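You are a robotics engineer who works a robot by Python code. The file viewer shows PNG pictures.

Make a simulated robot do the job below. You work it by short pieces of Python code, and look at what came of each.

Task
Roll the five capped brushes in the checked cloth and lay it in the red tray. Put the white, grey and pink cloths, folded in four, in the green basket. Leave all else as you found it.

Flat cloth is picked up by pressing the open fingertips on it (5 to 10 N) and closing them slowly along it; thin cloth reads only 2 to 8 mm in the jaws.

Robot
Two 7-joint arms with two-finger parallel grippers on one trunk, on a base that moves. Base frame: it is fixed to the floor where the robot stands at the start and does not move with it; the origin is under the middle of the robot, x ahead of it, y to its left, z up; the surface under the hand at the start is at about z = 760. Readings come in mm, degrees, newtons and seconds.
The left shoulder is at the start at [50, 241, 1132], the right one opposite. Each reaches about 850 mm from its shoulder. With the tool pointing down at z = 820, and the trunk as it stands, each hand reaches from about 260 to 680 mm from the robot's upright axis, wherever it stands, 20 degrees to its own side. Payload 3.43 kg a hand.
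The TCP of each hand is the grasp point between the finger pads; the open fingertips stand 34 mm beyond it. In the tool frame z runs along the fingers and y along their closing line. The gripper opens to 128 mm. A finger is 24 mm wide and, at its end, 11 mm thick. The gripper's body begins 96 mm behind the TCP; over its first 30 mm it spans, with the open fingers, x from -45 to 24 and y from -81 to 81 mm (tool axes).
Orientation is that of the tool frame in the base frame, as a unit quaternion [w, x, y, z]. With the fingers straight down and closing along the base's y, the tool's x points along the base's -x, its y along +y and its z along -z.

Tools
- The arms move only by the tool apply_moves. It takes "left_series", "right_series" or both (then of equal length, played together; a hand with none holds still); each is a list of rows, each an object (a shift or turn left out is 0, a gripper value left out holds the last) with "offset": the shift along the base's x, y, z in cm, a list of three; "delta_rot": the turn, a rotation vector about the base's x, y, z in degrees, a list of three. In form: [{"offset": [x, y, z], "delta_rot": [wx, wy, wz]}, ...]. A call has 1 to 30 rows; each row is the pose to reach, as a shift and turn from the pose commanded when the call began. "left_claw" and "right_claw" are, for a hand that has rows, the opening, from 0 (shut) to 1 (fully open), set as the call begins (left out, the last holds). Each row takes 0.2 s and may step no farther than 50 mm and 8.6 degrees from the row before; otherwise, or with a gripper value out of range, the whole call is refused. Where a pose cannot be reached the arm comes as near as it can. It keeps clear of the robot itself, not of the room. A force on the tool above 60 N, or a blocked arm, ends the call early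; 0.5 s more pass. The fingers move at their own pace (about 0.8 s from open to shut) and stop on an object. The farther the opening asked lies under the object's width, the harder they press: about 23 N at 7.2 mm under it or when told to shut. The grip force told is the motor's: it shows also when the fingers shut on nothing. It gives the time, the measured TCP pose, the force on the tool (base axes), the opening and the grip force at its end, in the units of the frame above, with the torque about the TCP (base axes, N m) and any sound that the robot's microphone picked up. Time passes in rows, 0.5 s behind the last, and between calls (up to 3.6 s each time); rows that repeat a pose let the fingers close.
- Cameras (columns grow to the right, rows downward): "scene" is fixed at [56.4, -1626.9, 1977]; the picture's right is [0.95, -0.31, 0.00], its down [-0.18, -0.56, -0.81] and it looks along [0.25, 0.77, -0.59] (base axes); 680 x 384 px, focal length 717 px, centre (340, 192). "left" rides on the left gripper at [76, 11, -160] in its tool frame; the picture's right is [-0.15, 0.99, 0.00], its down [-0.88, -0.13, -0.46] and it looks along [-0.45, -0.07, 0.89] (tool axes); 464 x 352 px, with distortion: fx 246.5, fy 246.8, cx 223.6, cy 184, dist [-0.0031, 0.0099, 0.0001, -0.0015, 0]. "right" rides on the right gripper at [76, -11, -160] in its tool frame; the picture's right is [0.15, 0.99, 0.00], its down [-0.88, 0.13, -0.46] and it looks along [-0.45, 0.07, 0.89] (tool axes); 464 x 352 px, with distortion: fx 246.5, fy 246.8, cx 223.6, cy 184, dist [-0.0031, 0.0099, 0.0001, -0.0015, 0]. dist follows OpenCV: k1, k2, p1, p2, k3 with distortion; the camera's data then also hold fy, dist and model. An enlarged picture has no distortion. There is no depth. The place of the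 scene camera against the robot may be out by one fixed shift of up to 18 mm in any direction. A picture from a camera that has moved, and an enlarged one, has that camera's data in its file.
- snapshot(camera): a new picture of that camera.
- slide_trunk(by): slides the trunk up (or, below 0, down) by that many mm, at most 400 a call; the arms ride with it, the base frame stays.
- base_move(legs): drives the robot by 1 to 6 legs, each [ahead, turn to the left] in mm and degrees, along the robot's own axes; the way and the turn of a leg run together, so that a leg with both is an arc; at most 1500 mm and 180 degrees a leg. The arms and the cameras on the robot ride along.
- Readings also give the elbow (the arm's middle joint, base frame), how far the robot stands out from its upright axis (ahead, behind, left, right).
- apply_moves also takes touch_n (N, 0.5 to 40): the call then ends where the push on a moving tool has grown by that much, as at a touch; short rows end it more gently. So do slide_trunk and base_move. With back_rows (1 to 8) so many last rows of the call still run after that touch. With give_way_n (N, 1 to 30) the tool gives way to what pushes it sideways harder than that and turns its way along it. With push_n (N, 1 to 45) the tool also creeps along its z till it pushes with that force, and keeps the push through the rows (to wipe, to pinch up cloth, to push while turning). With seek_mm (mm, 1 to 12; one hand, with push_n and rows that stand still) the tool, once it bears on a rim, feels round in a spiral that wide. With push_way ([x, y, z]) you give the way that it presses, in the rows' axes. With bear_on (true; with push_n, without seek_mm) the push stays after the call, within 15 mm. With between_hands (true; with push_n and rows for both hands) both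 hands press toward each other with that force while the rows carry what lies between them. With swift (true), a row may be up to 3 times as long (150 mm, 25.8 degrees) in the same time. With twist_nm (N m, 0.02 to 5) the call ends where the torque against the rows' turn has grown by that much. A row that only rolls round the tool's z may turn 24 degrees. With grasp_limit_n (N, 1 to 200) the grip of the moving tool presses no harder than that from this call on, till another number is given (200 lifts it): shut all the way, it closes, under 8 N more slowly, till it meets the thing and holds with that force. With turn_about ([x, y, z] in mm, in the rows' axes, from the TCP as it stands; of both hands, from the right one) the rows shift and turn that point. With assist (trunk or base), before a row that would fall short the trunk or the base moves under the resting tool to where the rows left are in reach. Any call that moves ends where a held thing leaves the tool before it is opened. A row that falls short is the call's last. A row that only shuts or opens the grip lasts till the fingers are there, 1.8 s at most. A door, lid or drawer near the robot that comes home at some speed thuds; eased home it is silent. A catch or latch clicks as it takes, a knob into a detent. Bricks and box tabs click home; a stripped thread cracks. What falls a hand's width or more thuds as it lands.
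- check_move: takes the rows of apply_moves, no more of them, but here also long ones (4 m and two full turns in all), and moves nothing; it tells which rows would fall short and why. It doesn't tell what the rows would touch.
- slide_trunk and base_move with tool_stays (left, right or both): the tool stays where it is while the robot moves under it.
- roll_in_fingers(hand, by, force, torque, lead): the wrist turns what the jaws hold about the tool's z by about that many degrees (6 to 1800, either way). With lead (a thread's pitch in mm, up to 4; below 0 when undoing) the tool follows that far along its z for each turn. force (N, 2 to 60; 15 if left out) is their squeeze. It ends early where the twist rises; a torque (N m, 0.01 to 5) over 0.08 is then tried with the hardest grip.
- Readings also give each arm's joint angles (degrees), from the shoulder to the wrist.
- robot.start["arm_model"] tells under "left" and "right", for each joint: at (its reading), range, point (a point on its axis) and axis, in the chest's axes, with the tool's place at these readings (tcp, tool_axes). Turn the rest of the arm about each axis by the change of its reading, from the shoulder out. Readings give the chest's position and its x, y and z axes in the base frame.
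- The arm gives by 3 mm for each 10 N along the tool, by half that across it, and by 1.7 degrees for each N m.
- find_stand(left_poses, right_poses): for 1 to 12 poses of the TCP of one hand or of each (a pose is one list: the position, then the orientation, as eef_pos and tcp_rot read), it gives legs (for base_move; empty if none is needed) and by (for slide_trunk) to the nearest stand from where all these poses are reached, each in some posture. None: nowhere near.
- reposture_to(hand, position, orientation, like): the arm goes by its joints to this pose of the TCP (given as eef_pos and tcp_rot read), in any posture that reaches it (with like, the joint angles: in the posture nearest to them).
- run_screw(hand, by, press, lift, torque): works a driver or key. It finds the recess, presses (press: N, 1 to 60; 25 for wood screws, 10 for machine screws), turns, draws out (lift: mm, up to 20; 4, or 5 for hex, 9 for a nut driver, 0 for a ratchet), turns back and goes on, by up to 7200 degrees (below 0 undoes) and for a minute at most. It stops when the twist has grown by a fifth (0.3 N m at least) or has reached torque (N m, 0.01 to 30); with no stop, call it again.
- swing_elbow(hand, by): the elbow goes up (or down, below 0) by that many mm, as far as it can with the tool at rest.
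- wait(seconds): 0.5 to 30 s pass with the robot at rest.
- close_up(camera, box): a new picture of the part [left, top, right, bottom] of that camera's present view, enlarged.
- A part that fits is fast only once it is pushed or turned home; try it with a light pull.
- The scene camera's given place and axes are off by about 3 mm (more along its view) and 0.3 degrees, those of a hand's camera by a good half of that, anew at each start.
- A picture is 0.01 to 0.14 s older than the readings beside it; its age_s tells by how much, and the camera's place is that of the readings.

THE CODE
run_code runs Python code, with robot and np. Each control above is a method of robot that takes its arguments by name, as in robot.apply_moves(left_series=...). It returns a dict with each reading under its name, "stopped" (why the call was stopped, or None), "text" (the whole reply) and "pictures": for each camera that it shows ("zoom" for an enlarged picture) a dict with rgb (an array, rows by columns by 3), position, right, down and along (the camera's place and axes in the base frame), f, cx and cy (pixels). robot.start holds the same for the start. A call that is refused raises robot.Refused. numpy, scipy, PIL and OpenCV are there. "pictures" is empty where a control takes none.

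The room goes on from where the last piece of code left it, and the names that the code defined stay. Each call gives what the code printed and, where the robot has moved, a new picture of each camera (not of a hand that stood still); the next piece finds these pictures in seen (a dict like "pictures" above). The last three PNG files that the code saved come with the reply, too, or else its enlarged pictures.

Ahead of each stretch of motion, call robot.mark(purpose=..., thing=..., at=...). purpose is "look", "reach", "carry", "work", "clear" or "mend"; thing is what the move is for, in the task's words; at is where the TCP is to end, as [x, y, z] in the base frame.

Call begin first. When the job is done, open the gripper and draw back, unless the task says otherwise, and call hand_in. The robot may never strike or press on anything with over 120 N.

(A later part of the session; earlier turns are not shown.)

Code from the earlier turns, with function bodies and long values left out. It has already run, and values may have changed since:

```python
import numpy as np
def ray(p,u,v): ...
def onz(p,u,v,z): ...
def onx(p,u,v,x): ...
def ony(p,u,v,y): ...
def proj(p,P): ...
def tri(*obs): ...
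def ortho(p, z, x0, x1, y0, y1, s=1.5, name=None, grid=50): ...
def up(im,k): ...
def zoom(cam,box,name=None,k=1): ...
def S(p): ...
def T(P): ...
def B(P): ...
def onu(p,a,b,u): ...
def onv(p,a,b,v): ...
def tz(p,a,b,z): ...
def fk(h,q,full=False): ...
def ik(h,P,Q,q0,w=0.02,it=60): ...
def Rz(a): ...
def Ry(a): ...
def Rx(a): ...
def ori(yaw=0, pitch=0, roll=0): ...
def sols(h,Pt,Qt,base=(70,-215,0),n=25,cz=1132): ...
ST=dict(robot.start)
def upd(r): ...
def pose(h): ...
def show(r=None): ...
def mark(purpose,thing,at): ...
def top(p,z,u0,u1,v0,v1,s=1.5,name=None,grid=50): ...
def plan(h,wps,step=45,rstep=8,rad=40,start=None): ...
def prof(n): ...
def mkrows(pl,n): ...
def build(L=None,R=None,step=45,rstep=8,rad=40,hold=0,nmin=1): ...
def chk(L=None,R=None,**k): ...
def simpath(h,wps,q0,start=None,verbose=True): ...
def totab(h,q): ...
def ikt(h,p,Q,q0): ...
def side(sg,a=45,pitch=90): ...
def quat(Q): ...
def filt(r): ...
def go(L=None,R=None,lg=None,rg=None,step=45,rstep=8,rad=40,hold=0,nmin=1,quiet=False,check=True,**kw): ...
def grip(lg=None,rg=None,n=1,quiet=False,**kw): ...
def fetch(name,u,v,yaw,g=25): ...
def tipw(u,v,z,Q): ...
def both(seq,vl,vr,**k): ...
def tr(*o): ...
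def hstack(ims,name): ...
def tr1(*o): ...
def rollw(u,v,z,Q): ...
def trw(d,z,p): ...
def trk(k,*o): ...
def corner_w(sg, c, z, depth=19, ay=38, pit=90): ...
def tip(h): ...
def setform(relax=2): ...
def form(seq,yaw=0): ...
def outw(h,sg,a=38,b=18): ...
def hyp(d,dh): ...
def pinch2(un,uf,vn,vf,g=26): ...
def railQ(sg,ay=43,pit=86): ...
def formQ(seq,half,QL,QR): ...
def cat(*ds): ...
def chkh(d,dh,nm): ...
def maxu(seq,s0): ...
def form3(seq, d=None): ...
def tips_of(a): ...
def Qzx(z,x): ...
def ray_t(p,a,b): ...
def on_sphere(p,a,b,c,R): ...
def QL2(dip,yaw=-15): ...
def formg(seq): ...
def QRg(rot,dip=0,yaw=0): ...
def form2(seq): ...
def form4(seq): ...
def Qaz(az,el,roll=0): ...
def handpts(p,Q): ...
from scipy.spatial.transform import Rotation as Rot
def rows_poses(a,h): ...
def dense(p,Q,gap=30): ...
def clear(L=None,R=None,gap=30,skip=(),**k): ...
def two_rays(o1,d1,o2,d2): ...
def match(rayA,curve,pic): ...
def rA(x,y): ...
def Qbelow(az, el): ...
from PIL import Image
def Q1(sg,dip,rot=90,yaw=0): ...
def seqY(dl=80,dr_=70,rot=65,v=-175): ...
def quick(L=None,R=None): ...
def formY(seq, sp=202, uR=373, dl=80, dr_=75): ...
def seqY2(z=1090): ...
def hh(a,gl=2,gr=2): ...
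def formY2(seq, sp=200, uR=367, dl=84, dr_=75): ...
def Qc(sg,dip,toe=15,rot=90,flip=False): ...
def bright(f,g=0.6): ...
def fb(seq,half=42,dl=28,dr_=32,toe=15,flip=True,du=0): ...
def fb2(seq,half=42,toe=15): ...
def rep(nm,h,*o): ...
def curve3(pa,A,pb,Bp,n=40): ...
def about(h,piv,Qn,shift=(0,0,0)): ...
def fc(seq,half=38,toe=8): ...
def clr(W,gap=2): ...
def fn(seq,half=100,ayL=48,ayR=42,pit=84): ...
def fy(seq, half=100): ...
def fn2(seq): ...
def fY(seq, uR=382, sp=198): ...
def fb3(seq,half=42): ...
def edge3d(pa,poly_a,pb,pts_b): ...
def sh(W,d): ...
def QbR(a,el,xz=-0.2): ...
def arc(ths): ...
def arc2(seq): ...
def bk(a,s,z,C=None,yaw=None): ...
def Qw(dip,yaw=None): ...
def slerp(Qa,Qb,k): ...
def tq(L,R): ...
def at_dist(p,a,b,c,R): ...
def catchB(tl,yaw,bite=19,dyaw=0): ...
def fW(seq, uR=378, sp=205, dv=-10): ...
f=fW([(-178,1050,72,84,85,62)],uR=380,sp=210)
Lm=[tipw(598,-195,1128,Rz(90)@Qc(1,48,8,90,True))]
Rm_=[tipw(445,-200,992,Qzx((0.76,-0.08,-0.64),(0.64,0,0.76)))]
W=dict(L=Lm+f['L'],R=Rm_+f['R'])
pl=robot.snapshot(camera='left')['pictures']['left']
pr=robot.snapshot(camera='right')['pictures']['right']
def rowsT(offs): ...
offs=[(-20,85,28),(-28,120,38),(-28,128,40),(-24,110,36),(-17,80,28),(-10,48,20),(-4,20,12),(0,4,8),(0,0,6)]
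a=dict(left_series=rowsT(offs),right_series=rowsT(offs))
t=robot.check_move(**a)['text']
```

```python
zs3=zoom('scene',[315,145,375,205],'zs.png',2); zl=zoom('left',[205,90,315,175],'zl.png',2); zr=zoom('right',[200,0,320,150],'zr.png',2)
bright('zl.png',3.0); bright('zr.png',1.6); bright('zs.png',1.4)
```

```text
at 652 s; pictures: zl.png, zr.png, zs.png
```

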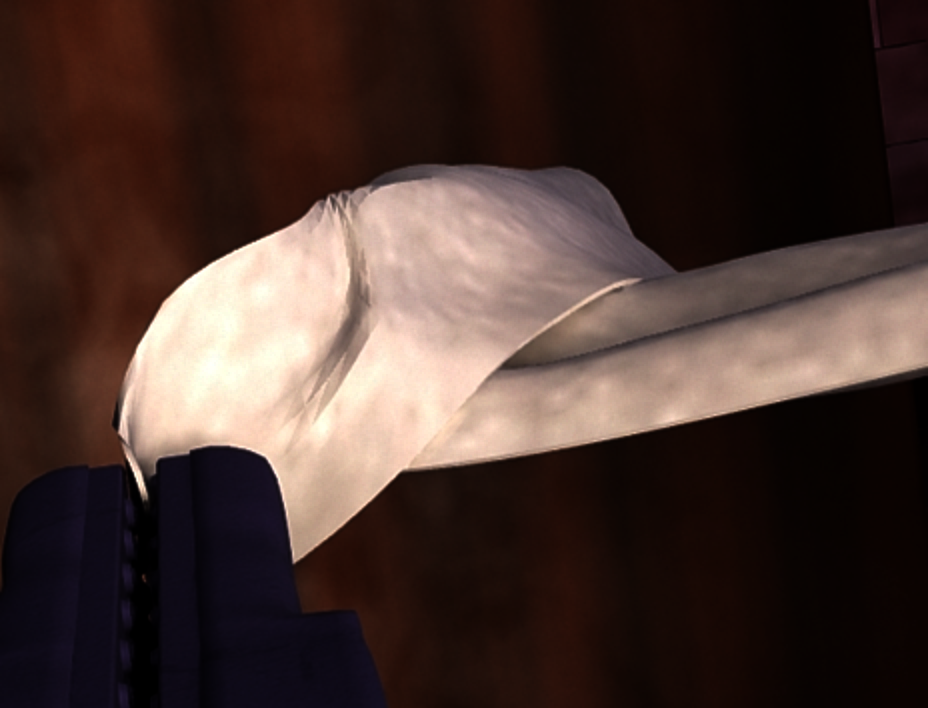

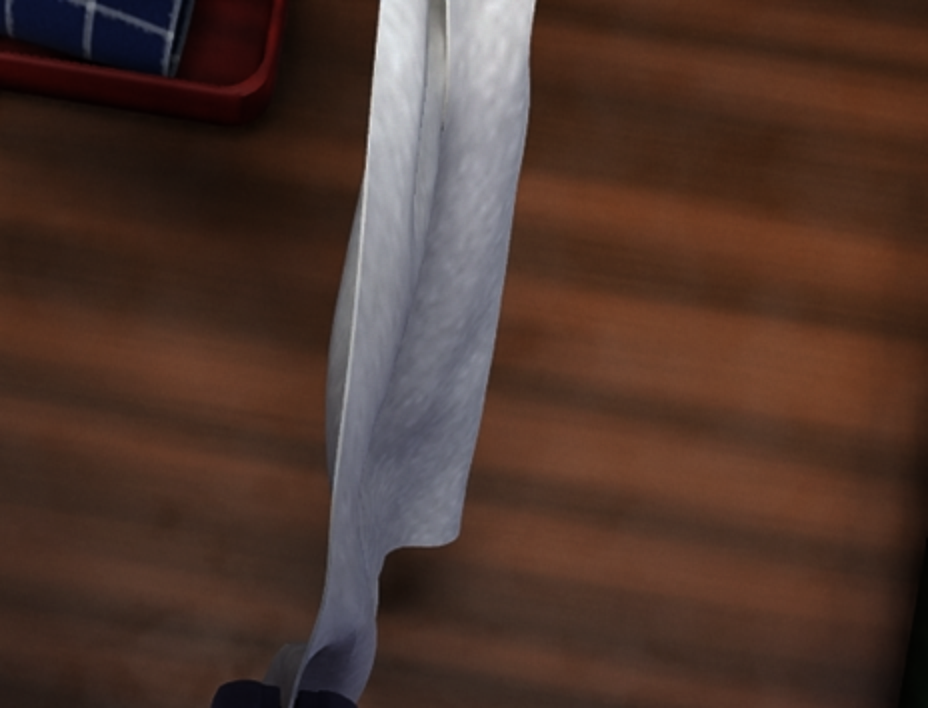

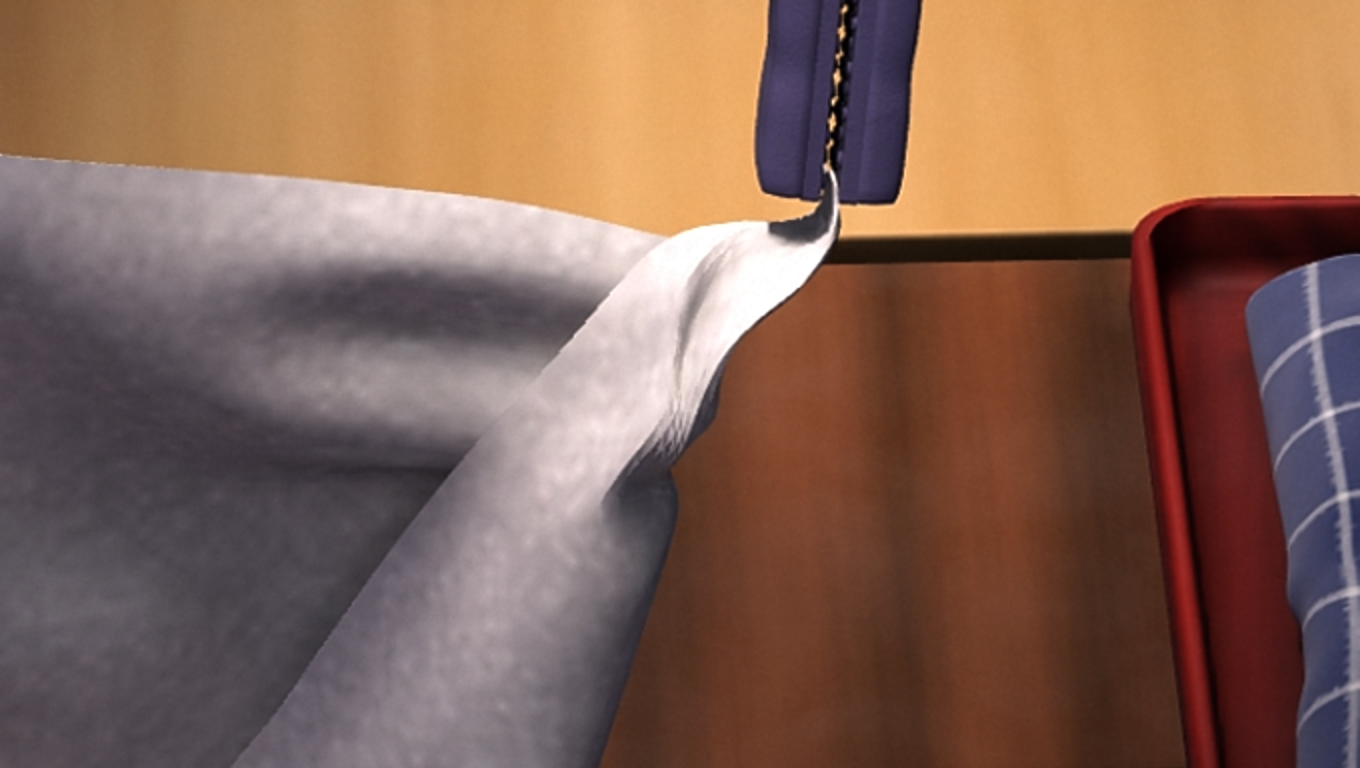

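```python
tl=tip('left'); pL,QL=pose('left'); print(tl)
for ang in (180,200,210,220,240,270):
    W=[tipw(*tl,Rz(ang*k)@slerp(QL,Q1(1,90,90,-90),k)) for k in (0.25,0.5,0.75,1)]
    print(ang,quick(W,None)[:220])
print([ (k,v) for k,v in ST.items() if 'allow' in k], ST['left_elbow'], T(ST['left_elbow']))
```

```text
[ 590.7 -177.7 1056.2]
180 left hand would fall short: row 4 (row 4: joint 6, 7 at its end (1 is at the shoulder); short by 3.0 mm and 57.0 degrees; another posture of the arm reaches the last pose; with assist the robot looks for a place from whi
200 left hand would fall short: row 4 (row 4: joint 6, 7 at its end (1 is at the shoulder); short by 1.0 mm and 33.0 degrees; another posture of the arm reaches the last pose; with assist the robot looks for a place from whi
210 left hand would fall short: row 4 (row 4: joint 6, 7 at its end (1 is at the shoulder); short by 1.0 mm and 22.0 degrees; another posture of the arm reaches the last pose; with assist the robot looks for a place from whi
220 left hand would fall short: row 4 (row 4: joint 6, 7 at its end (1 is at the shoulder); short by 1.0 mm and 10.0 degrees; another posture of the arm reaches the last pose; with assist the robot looks for a place from whi
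240 left hand would fall short: row 3, 4 (row 3: joint 3, 6 at its end (1 is at the shoulder); short by 3.0 mm and 89.0 degrees; another posture of the arm reaches the last pose; with assist the robot looks for a place from 
270 left hand would fall short: row 3, 4 (row 3: joint 6, 7 at its end (1 is at the shoulder); short by 2.0 mm and 38.0 degrees; another posture of the arm reaches the last pose; with assist the robot looks for a place from 
[("left joints allow a turn about the tool's z of", [120.0, -220.0]), ("right joints allow a turn about the tool's z of", [260.0, -70.0])] [398.0, -35.0, 1211.0] [ 392.5   74.7 1211. ]
at 652 s; pictures: scene
```

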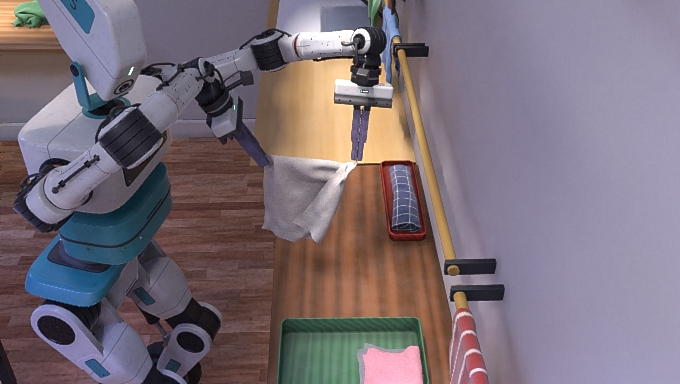

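```python
def rows_un(h,W):
    p,Q=pose(h); out=[]; prev=np.zeros(3)
    for P,Qn in W:
        rv=np.degrees(Rot.from_matrix(Qn@Q.T).as_rotvec()); n=np.linalg.norm(rv)
        c=[rv]+([rv*(1-360/n),rv*(1+360/n)] if n>1e-6 else []); rv=min(c,key=lambda x:np.linalg.norm(x-prev)); prev=rv
        out.append({'offset':(B(P-p)/10).tolist(),'delta_rot':B(rv).tolist()})
    return out
def quick2(L=None,R=None):
    a={h+'_series':rows_un(h,W) for h,W in(('left',L),('right',R)) if W is not None}
    return robot.check_move(**a)['text']
def QH(head,tv=0,tu=0):
    # tool down, x at azimuth 'head'; tv>0: fingers lean toward -v, tu>0: toward -u
    return Ry(tu)@Rx(-tv)@Rz(head)@Q1(1,90)
print(np.round(QH(-90,18,6),2)); print(np.round(QL,2))
def Lseq(h0,h1,h2,tv1=25,tv2=25,tu=6):
    W=[tipw(*tl,QH(-90+(h0+90)*k,18,6)) for k in (0.2,0.4,0.6,0.8,1)]
    W+=[tipw(590,-250,958,QH((h0+h1)/2,22,tu)),tipw(590,-366,837,QH(h1,tv1,tu)),tipw(590,-268,818,QH((h1+h2)/2,(tv1+tv2)/2,tu)),tipw(590,-214,775,QH(h2,tv2,tu))]
    return W
for args in ((120,110,120),(120,120,130),(125,130,140),(125,140,150),(125,140,160),(125,150,180),(120,130,150,5,5),(120,140,160,10,10,-15),(120,140,160,10,10,20)):
    print(args,quick2(Lseq(*args),None)[:200])
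```

```text
[[ 0.  -1.  -0.1]
 [-0.9 -0.  -0.3]
 [ 0.3  0.1 -0.9]]
[[ 0.  -1.  -0.1]
 [-0.9  0.  -0.3]
 [ 0.3  0.1 -0.9]]
(120, 110, 120) every row is in reach
(120, 120, 130) every row is in reach
(125, 130, 140) every row is in reach
(125, 140, 150) every row is in reach
(125, 140, 160) left hand would fall short: row 9 (row 9: joint 3, 7 at its end (1 is at the shoulder); short by 68.0 mm and 11.0 degrees; another posture of the arm reaches the last pose; with assist the robot looks
(125, 150, 180) left hand would fall short: row 7, 8, 9 (row 7: joint 3, 7 at its end (1 is at the shoulder); short by 84.0 mm and 8.0 degrees; another posture of the arm reaches the last pose; with assist the robot 
(120, 130, 150, 5, 5) left hand would fall short: row 7, 8, 9 (row 7: the arm is stretched; short by 64.0 mm and 10.0 degrees; another posture of the arm reaches the last pose; with assist the robot looks for a place from 
(120, 140, 160, 10, 10, -15) left hand would fall short: row 7, 8, 9 (row 7: joint 3, 7 at its end (1 is at the shoulder); short by 161.0 mm and 22.0 degrees; another posture of the arm reaches the last pose; with assist the robo
(120, 140, 160, 10, 10, 20) left hand would fall short: row 6, 7, 8, 9 (row 6: joint 4 at its end (1 is at the shoulder); short by 11.0 mm and 2.0 degrees; no clear posture reaches the last pose from here; it does with the base
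at 652 s; pictures: scene
```

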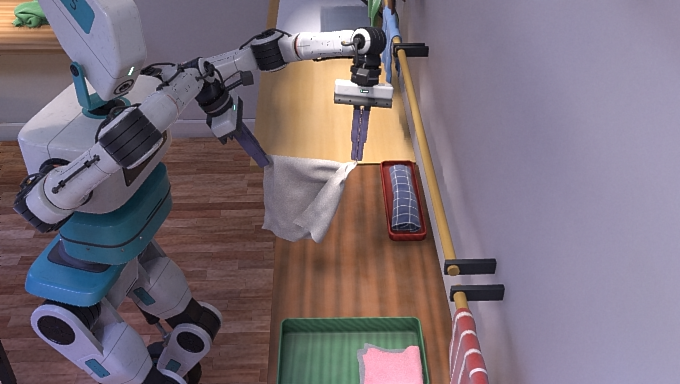

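```python
zax=B(pose('left')[1][:,2]); n=13
angs=[-212*s for s in np.interp(np.arange(1,n+1),[0,1,n-1,n],[0,0.05,0.95,1])]
rows=[{'offset':[0,0,0],'delta_rot':(zax*a_).tolist()} for a_ in angs]
t=robot.check_move(left_series=rows)['text']; print(t)
if 'every row' in t:
    mark('mend','white cloth',pose('left')[0])
    r=upd(robot.apply_moves(left_series=rows)); show(r); filt(r)
    zs2=zoom('scene',[240,130,420,290],'zs.png',2)
```

```text
every row is in reach
t 654.8 stopped: None
left [ 594.8 -166.9 1088.1] z [-0.1, -0.3, -0.95] x [-0.53, 0.82, -0.21] gap 1.5 grip 23.4 F [-0.5 -0.1 -0.4] q [114, 23, -104, 48, -53, 95, 163]
right [ 364.9 -190.9 1086.2] z [0.47, 0.09, -0.88] x [0.88, -0.0, 0.47] gap 1.9 grip 23.2 F [-0.1  1.5  1.4] q [131, 8, -93, 108, 102, -72, -95]
at 655 s; pictures: scene, left, zs.png
```

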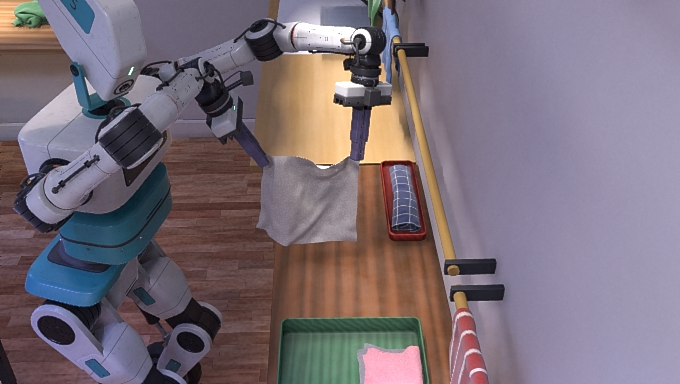

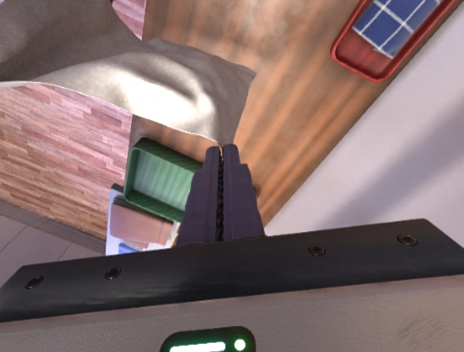

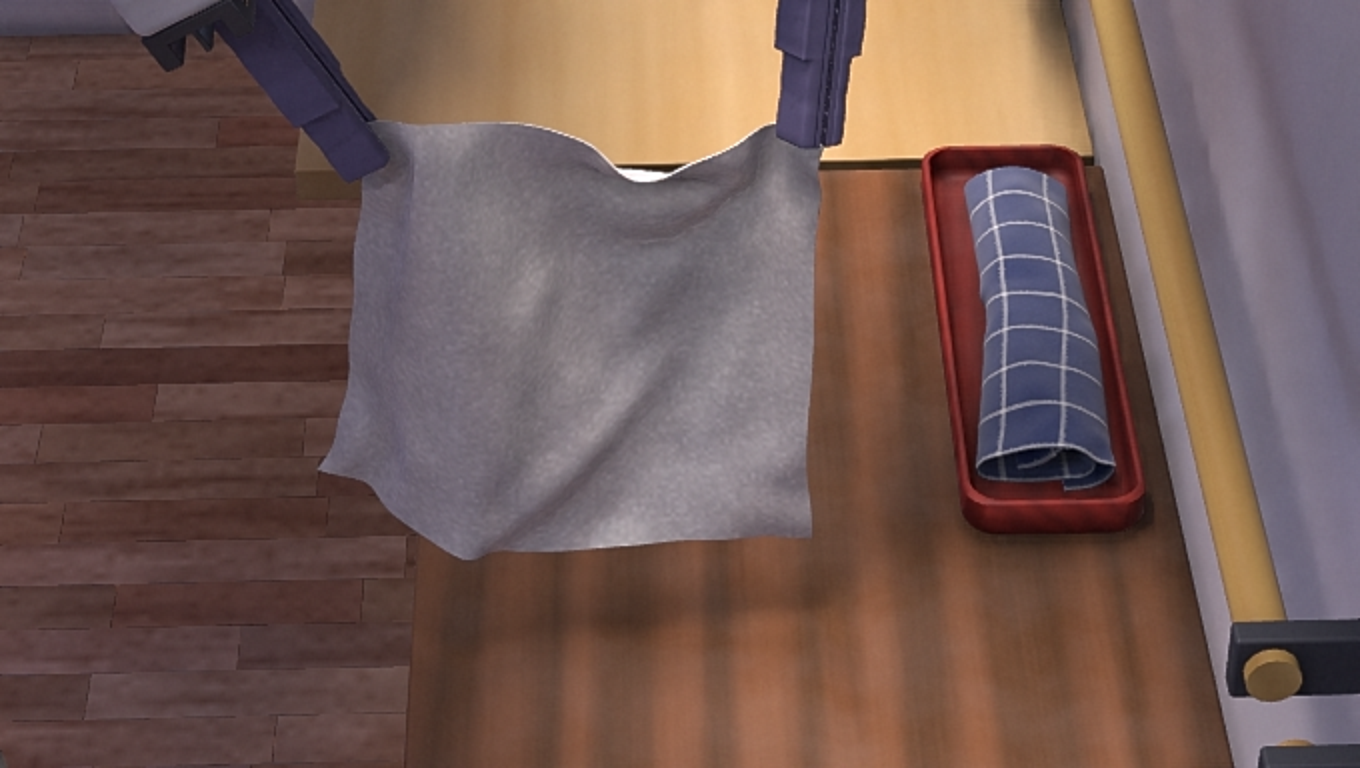

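```python
pl=robot.snapshot(camera='left')['pictures']['left']; pr=robot.snapshot(camera='right')['pictures']['right']
zl=zoom('left',[0,0,290,220],'zl.png',2); zr=zoom('right',[130,0,330,200],'zr.png',2); zs2=zoom('scene',[240,130,420,290],'zs.png',2)
print(tip('left'),tip('right'))
```

```text
[ 591.5 -177.3 1055.9] [ 380.7 -187.8 1056.3]
at 657 s; pictures: zl.png, zr.png, zs.png
```

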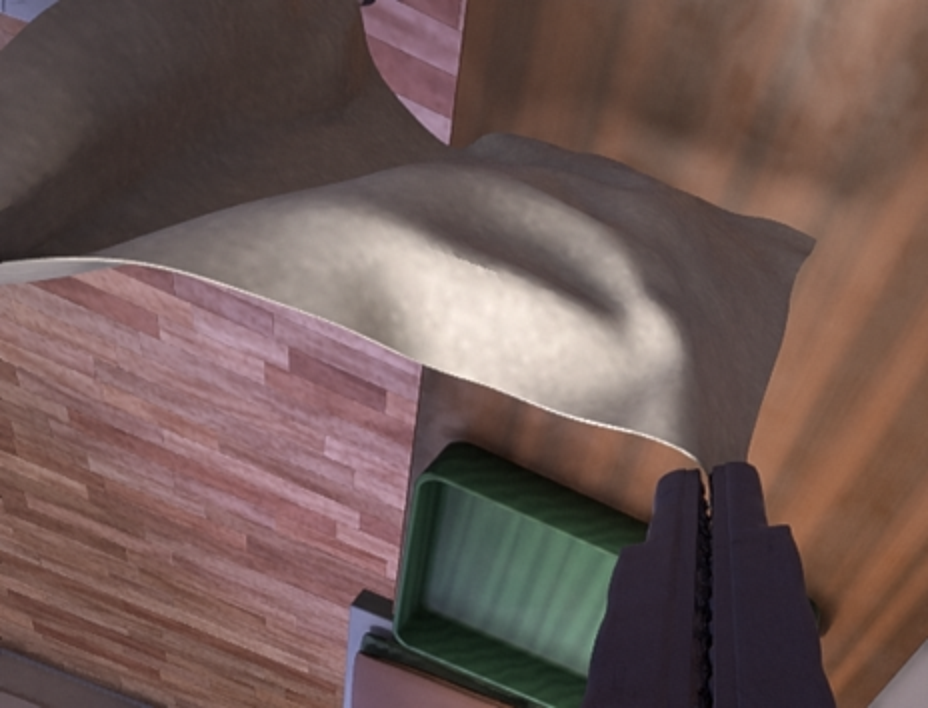

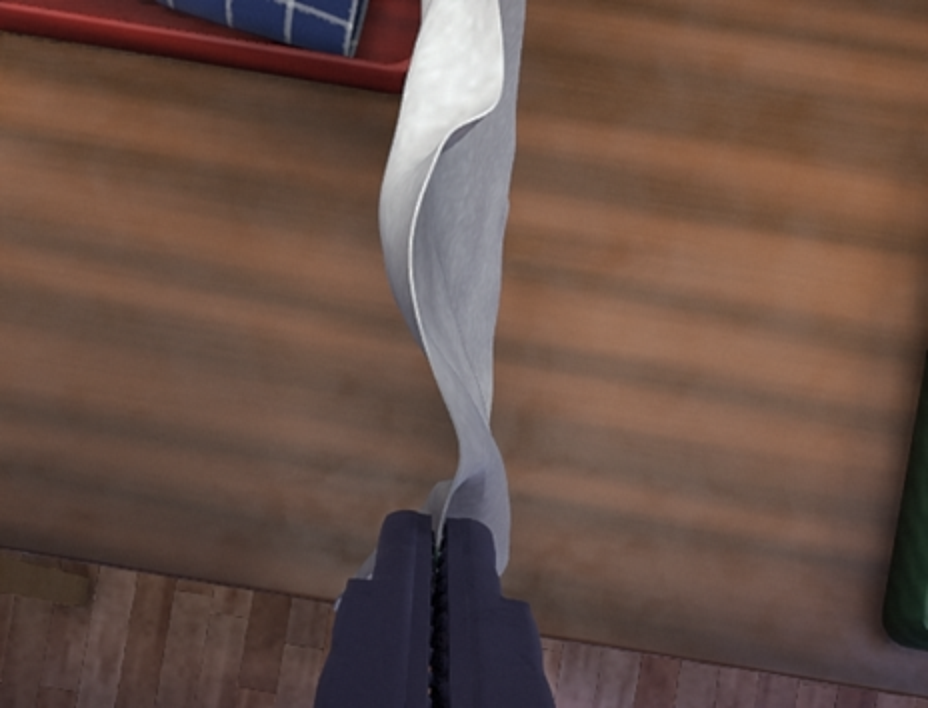

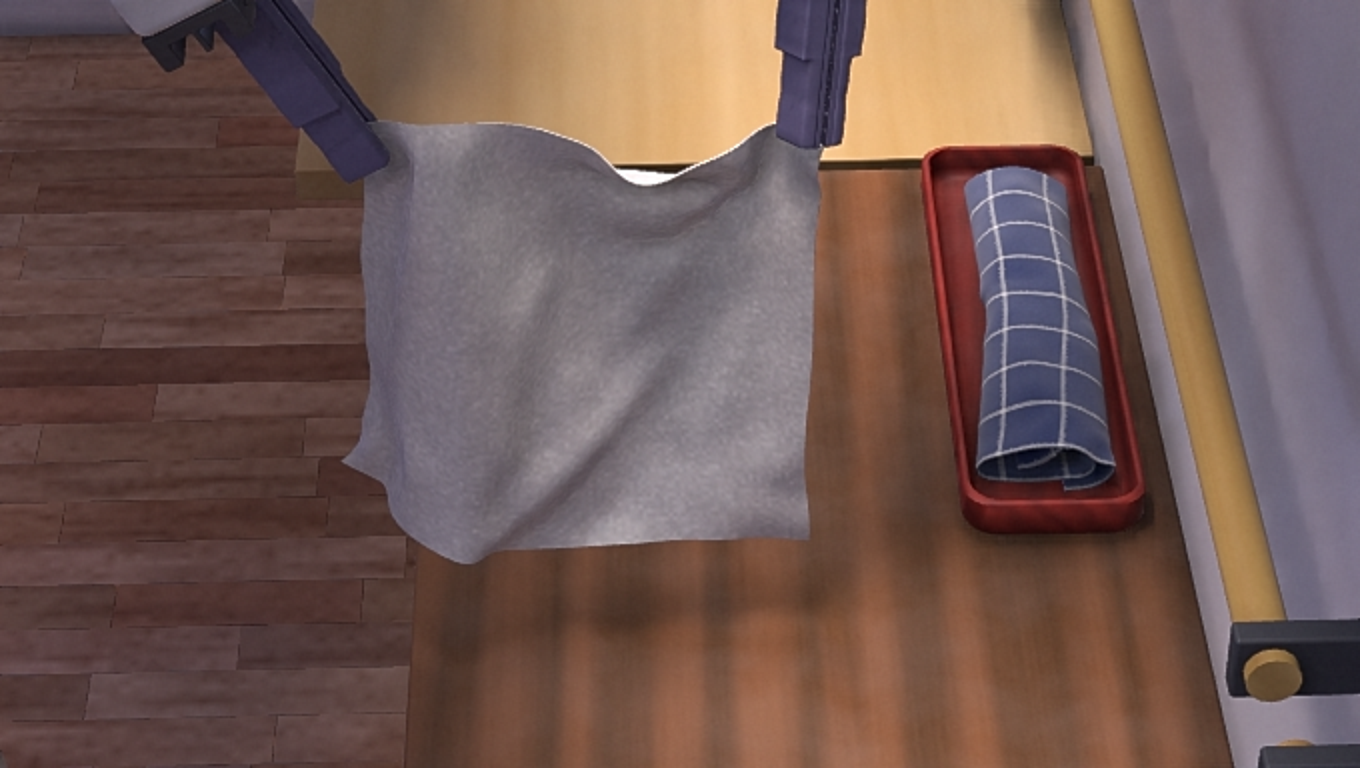

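```python
Z=S(zs2)
print('B',tr((zl,817,241),(Z,809,539)))
print('D',[np.round(onv(Z,342/2,461/2,v)).tolist() for v in(-150,-130,-110)])
poly=[(375,121),(420,125),(470,123),(520,126),(570,140),(600,158),(625,180),(650,186),(680,175),(720,157),(750,137),(775,124)]
pts=edge3d(Z,poly,zr,[(443,520),(455,485),(460,450),(447,400),(425,345),(412,270),(420,200),(440,145),(470,122),(498,100),(502,50),(500,5)])
for o in pts: print(o)
pts2=edge3d(Z,poly,zl,[(5,262),(100,259),(200,279),(300,313),(420,362),(520,400),(600,423),(660,441),(695,460)])
for o in pts2: print(o)
```

```text
B (array([ 594.5, -183.2,  810.8]), [0.1, 0.1])
D [[351.0, -150.0, 843.0], [348.0, -130.0, 827.0], [346.0, -110.0, 811.0]]
([388.4, -186.3, 1078.6], np.float64(0.1))
([396.2, -187.5, 1078.5], np.float64(0.0))
([404.2, -187.2, 1077.2], np.float64(0.2))
([415.1, -182.5, 1074.3], np.float64(0.1))
([427.9, -175.3, 1069.9], np.float64(0.1))
([446.8, -168.9, 1063.9], np.float64(0.2))
([467.1, -167.0, 1056.7], np.float64(0.1))
([488.4, -168.0, 1044.7], np.float64(0.0))
([502.4, -173.6, 1033.7], np.float64(0.1))
([507.5, -180.2, 1036.7], np.float64(0.0))
([521.0, -178.9, 1036.6], np.float64(0.1))
([530.8, -176.6, 1039.2], np.float64(0.1))
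([419.6, -179.8, 1072.6], np.float64(0.1))
([438.4, -172.4, 1066.9], np.float64(0.3))
([458.6, -169.9, 1061.6], np.float64(0.1))
([478.9, -172.2, 1054.6], np.float64(0.1))
([503.2, -182.1, 1039.3], np.float64(0.1))
([532.4, -178.4, 1041.4], np.float64(0.0))
([555.7, -169.3, 1048.9], np.float64(0.2))
([572.1, -162.3, 1055.4], np.float64(0.1))
([578.7, -161.8, 1057.1], np.float64(6.3))
at 657 s; pictures: none, as the robot has not moved
```

```python
def fH(seq,uR=376,sp=224,dv=-10):
    # v,z, left heading, left lean, right dip, right pitch
    return dict(L=[tipw(uR+sp,v,z,QH(hd,tv,6)) for v,z,hd,tv,dr_,pr_ in seq],R=[tipw(uR,v+dv,z,Q1(-1,dr_,pr_)) for v,z,hd,tv,dr_,pr_ in seq])
W=fH([(-180,1022,124,19,84,64),(-203,1000,124,19,83,66),(-252,968,124,20,81,68),(-298,922,125,21,80,72),(-350,866,126,22,80,76),(-370,844,126,22,80,78)])
W2=fH([(-325,845,128,23,85,79),(-270,822,132,25,92,80),(-232,795,137,25,98,80),(-213,772,140,25,100,80)])
a=build(**W,step=22); print(len(a['left_series']),robot.check_move(**a)['text'][:300]); clear(**W,gap=2,skip=('pink',),step=22); print(min(hh(a)))
print(quick2(W['L']+W2['L'],W['R']+W2['R']))
```

```text
15 left hand would fall short: row 14, 15 (row 14: the arm is stretched; short by 14.0 mm and 0.0 degrees; no clear posture reaches the last pose from here; it does with the base 100.0 mm ahead and 0.0 to the left; it does with the tool turned by [-5.0, -13.0, 6.0] degrees about the base axes; with ass
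left {'rail': (6, 4)}
right {}
116
left hand would fall short: row 6 (row 6: the arm is stretched; short by 24.0 mm and 0.0 degrees; another posture of the arm reaches the last pose; with assist the robot looks for a place from which the rows are in reach)
at 657 s; pictures: scene
```

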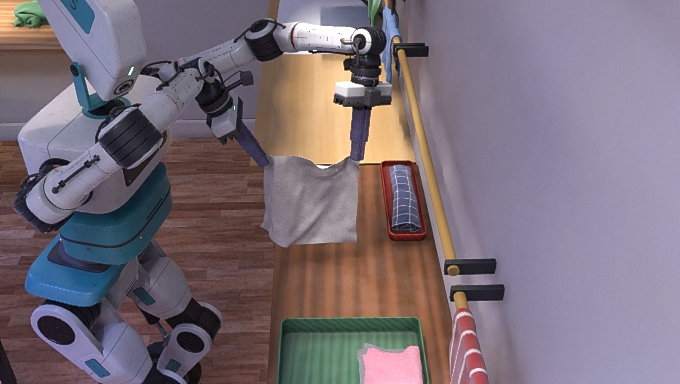

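```python
def fH(seq,uR=376,sp=224,dv=-10,tu=-6):
    return dict(L=[tipw(uR+sp,v,z,QH(hd,tv,tu)) for v,z,hd,tv,dr_,pr_ in seq],R=[tipw(uR,v+dv,z,Q1(-1,dr_,pr_)) for v,z,hd,tv,dr_,pr_ in seq])
W=fH([(-180,1022,122,19,84,64),(-203,1000,122,20,83,66),(-252,968,122,22,81,68),(-298,922,122,24,80,72),(-350,866,122,27,80,76),(-370,844,122,28,80,78)])
W2=fH([(-325,845,125,28,85,79),(-270,822,130,28,92,80),(-232,795,135,28,98,80),(-213,772,138,28,100,80)])
a=build(**W,step=22); print(len(a['left_series']),robot.check_move(**a)['text'][:300]); clear(**W,gap=2,skip=('pink',),step=22); print(min(hh(a)))
print(quick2(W['L']+W2['L'],W['R']+W2['R']))
t=tips_of(a); print(np.round(np.c_[t['left'],t['right']]))
```

```text
15 every row is in reach
left {'rail': (25, 1)}
right {}
99
every row is in reach
[[ 594. -178. 1044.  379. -189. 1045.]
 [ 600. -183. 1024.  377. -193. 1024.]
 [ 600. -196. 1007.  376. -206. 1007.]
 [ 600. -213.  994.  376. -223.  994.]
 [ 600. -230.  982.  376. -240.  982.]
 [ 600. -248.  970.  376. -257.  970.]
 [ 600. -264.  956.  376. -273.  956.]
 [ 600. -279.  941.  376. -289.  941.]
 [ 600. -294.  926.  376. -303.  926.]
 [ 600. -309.  910.  376. -318.  911.]
 [ 600. -323.  895.  376. -333.  895.]
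 [ 600. -338.  879.  376. -347.  879.]
 [ 600. -352.  864.  376. -362.  864.]
 [ 600. -364.  851.  376. -374.  851.]
 [ 600. -370.  844.  376. -380.  844.]]
at 657 s; pictures: scene
```

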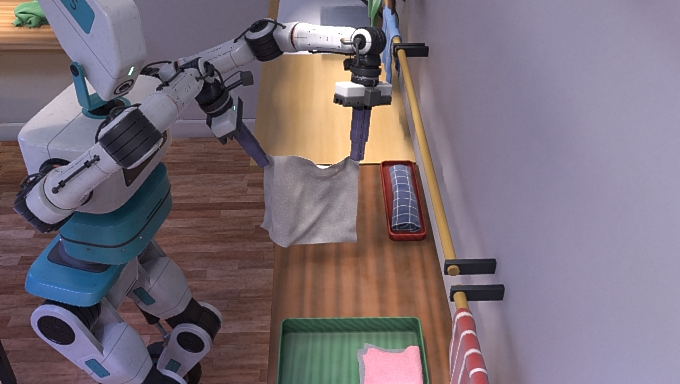

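```python
W0=fH([(-178,1024,122,19,84,64)],uR=378,sp=223)
mark('work','white cloth',W['R'][-1][0])
r=go(**W0,step=14,hold=2)
zl=zoom('left',[0,0,290,220],'zl.png',2); zr=zoom('right',[130,0,330,200],'zr.png',2); zs2=zoom('scene',[240,130,420,290],'zs.png',2); bright('zl.png',0.7)
```

```text
t 658.5 stopped: None
left [ 596.7 -167.6 1056.1] z [0.09, -0.32, -0.94] x [-0.5, 0.8, -0.32] gap 1.5 grip 23.2 F [-0.3 -0.2  0.2] q [116, 32, -106, 70, -61, 78, 172]
right [ 362.9 -191.7 1054.4] z [0.44, 0.1, -0.89] x [0.9, -0.0, 0.44] gap 1.9 grip 22.9 F [-3.1  0.3  2.8] q [128, 8, -96, 110, 100, -69, -93]
at 659 s; pictures: scene, right, left, zr.png, zs.png, zl.png
```

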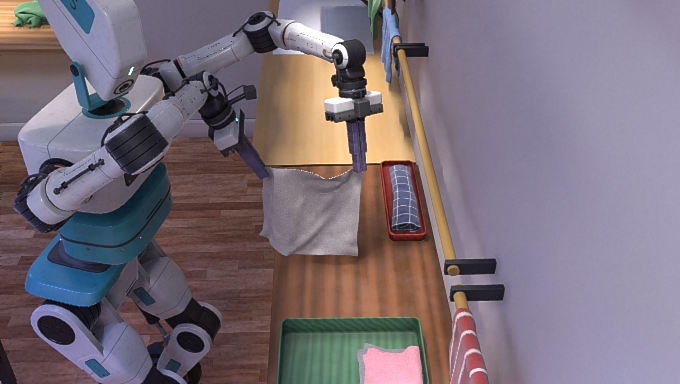

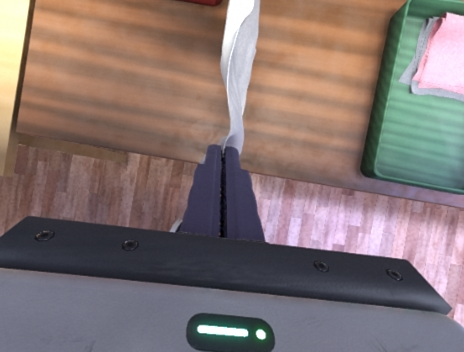

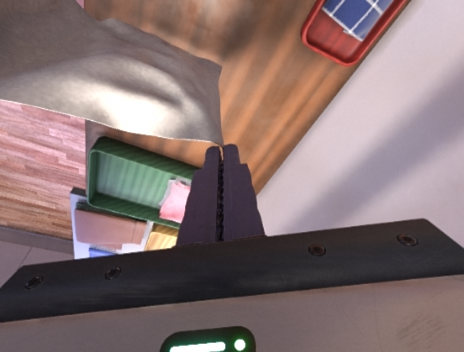

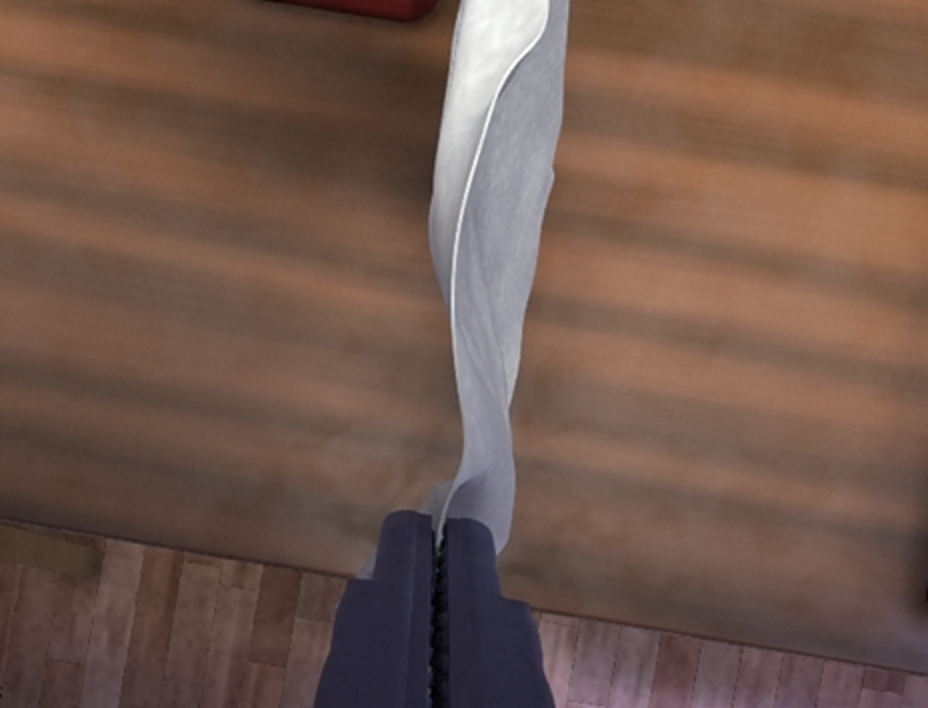

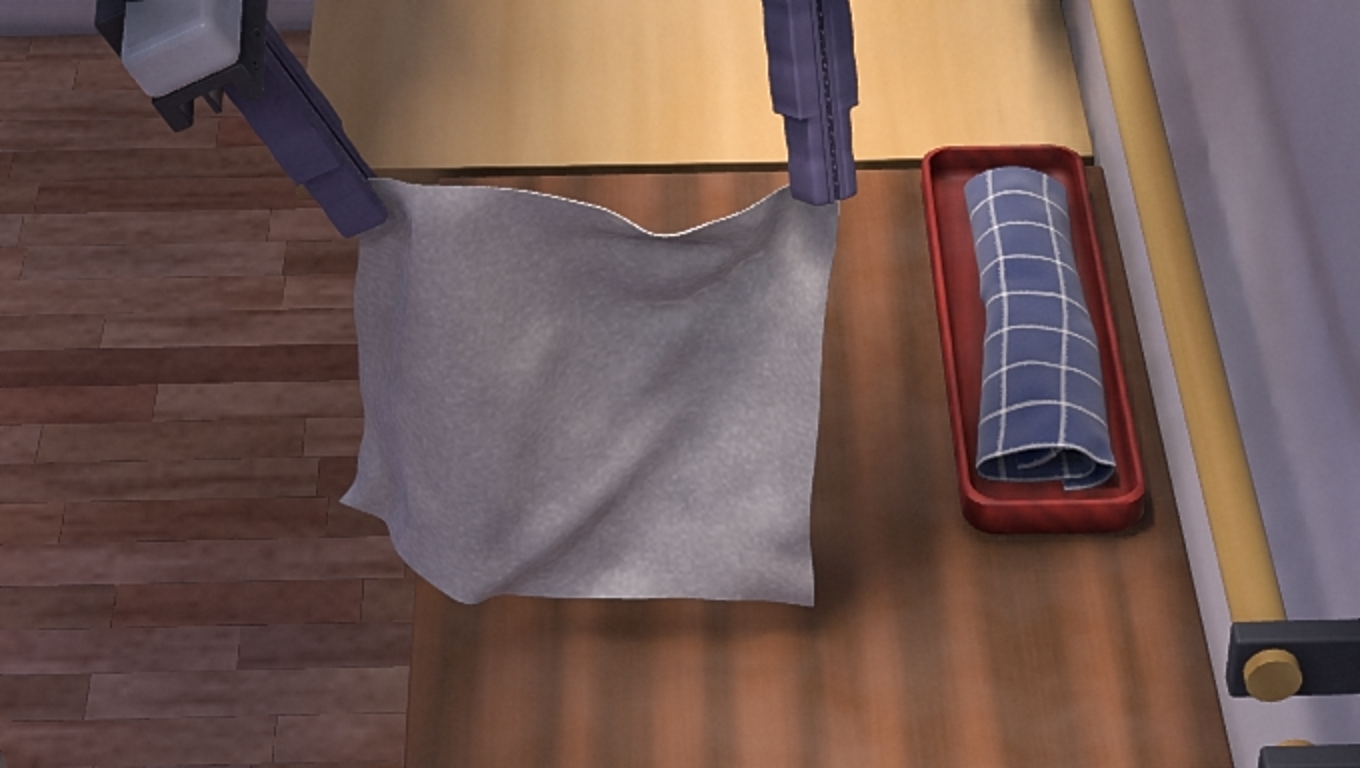

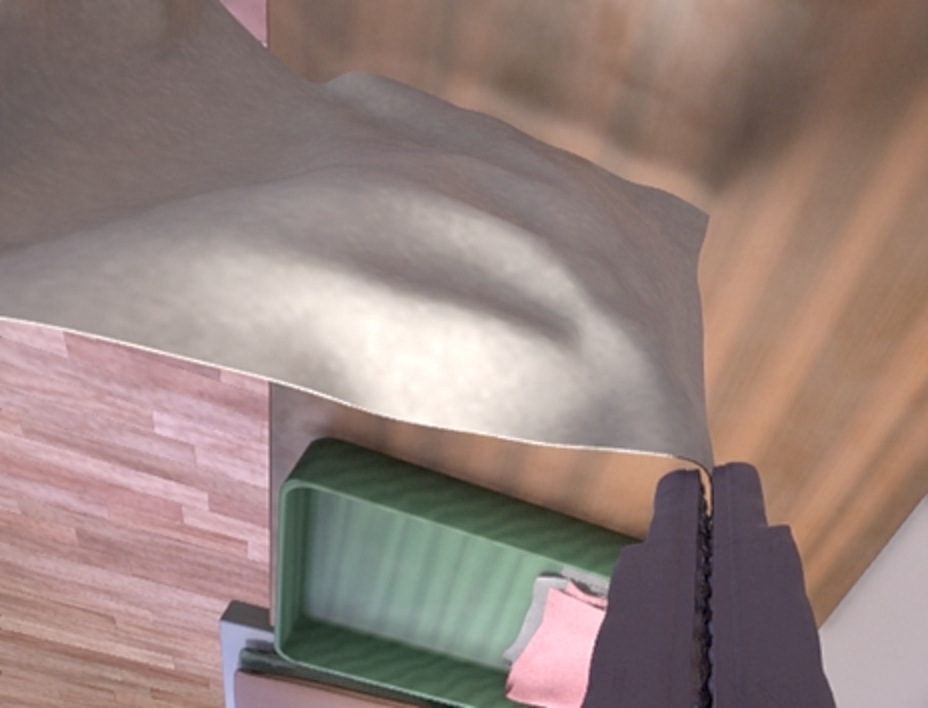

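```python
def fH2(seq,sp=230,tu=-9):
    # uR,v,z, dv,dz of right, left heading, left lean, right dip, right pitch
    return dict(L=[tipw(u+sp,v,z,QH(hd,tv,tu)) for u,v,z,dv,dz,hd,tv,dr_,pr_ in seq],R=[tipw(u,v+dv,z+dz,Q1(-1,dr_,pr_)) for u,v,z,dv,dz,hd,tv,dr_,pr_ in seq])
for hd,tu in ((120,-8),(116,-10),(112,-12)):
    W=fH2([(384,-183,1020,0,-12,hd,19,84,70),(384,-203,1000,0,-12,hd,20,83,72),(383,-252,968,-2,-11,hd,22,81,74),(382,-298,922,-4,-10,hd,24,80,76),(380,-348,866,-6,-9,hd,27,80,78),(379,-366,846,-6,-9,hd,28,80,80)],tu=tu)
    W2=fH2([(378,-325,845,-8,-6,hd+3,28,85,80),(377,-270,822,-10,-3,hd+8,28,92,80),(376,-232,795,-11,0,hd+13,28,98,80),(376,-213,772,-11,0,hd+16,28,100,80)],tu=tu)
    a=build(**W,step=22); print(hd,tu,len(a['left_series']),robot.check_move(**a)['text'][:200]); clear(**W,gap=2,skip=('pink',),step=22)
    print(quick2(W['L']+W2['L'],W['R']+W2['R'])[:200])
```

```text
120 -8 14 every row is in reach
left {'rail': (26, 2)}
right {}
every row is in reach
116 -10 14 every row is in reach
left {'rail': (31, 2)}
right {}
every row is in reach
112 -12 15 every row is in reach
left {'rail': (35, 1)}
right {}
every row is in reach
at 659 s; pictures: scene
```

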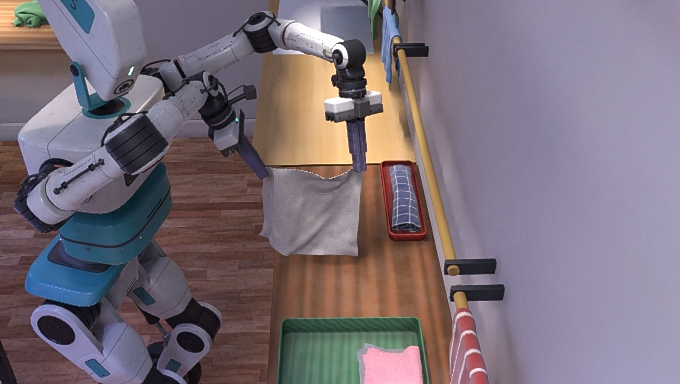

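```python
hd,tu=120,-8
W0=fH2([(384,-181,1023,0,-12,hd,19,84,70)],tu=tu)
r=go(**W0,step=8,hold=3)
zl=zoom('left',[0,0,290,220],'zl.png',2); zr=zoom('right',[100,60,330,240],'zr.png',2); zs2=zoom('scene',[240,130,420,290],'zs.png',2); bright('zl.png',0.7)
```

```text
t 660.7 stopped: None
left [ 610.2 -169.8 1055. ] z [0.13, -0.32, -0.94] x [-0.46, 0.82, -0.35] gap 1.5 grip 23.4 F [-0.6  0.2  0.4] q [116, 32, -106, 68, -63, 77, 169]
right [ 372.1 -184.5 1042.7] z [0.34, 0.11, -0.93] x [0.94, 0.0, 0.34] gap 1.9 grip 23.2 F [-1.4  0.8  3.3] q [125, 6, -96, 103, 104, -71, -99]
at 661 s; pictures: scene, right, left, zr.png, zs.png, zl.png
```

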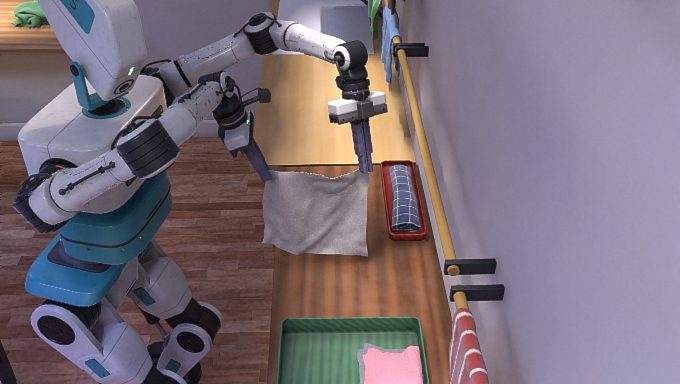

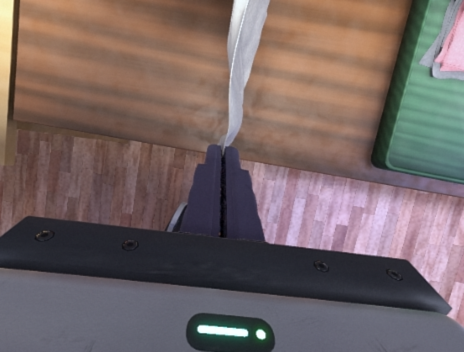

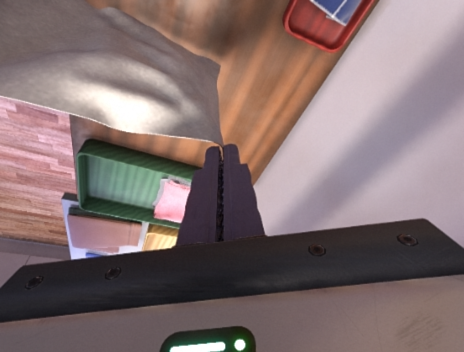

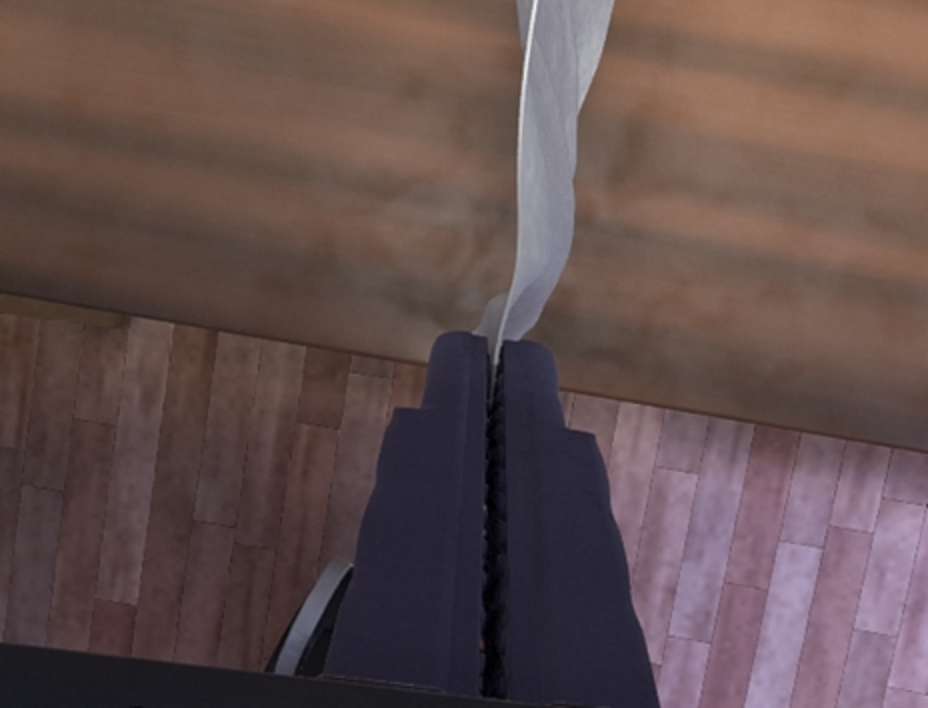

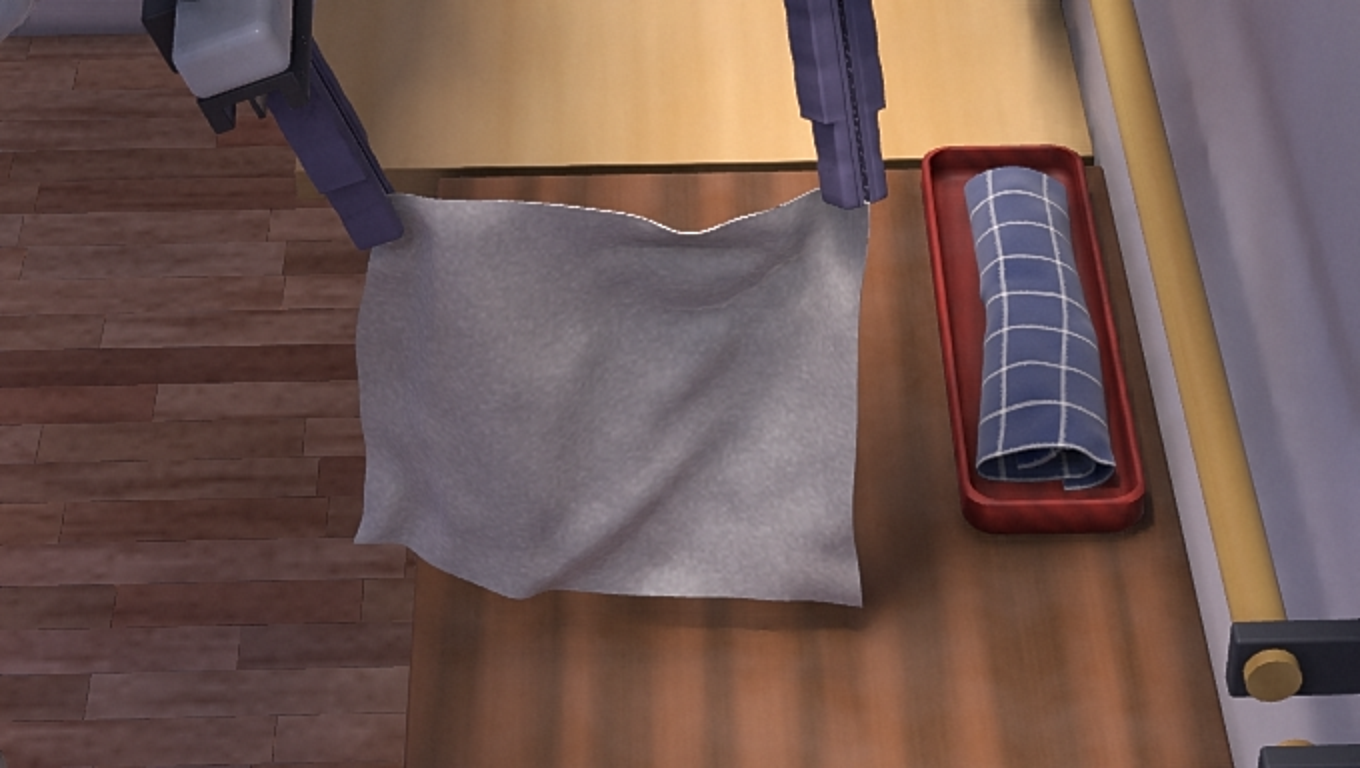

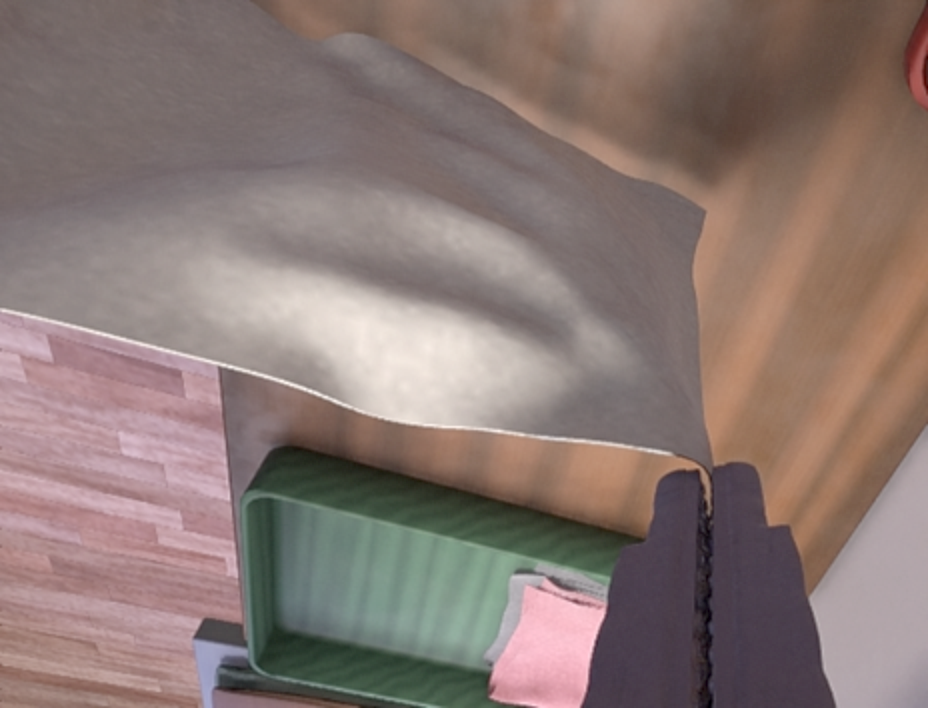

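```python
Z=S(zs2); print('B',tr((zl,706,211),(Z,862,606)),'D',[np.round(onv(Z,354/2,543/2,v)).tolist() for v in(-160,-145,-130)],'bulge',tr((zl,350,33),(Z,520,598)))
```

```text
B (array([ 621.9, -199.2,  777.5]), [0.0, 0.0]) D [[354.0, -160.0, 796.0], [353.0, -145.0, 783.0], [351.0, -130.0, 770.0]] bulge (array([ 448.3, -183.6,  772.6]), [6.8, 6.8])
at 661 s; pictures: none, as the robot has not moved
```

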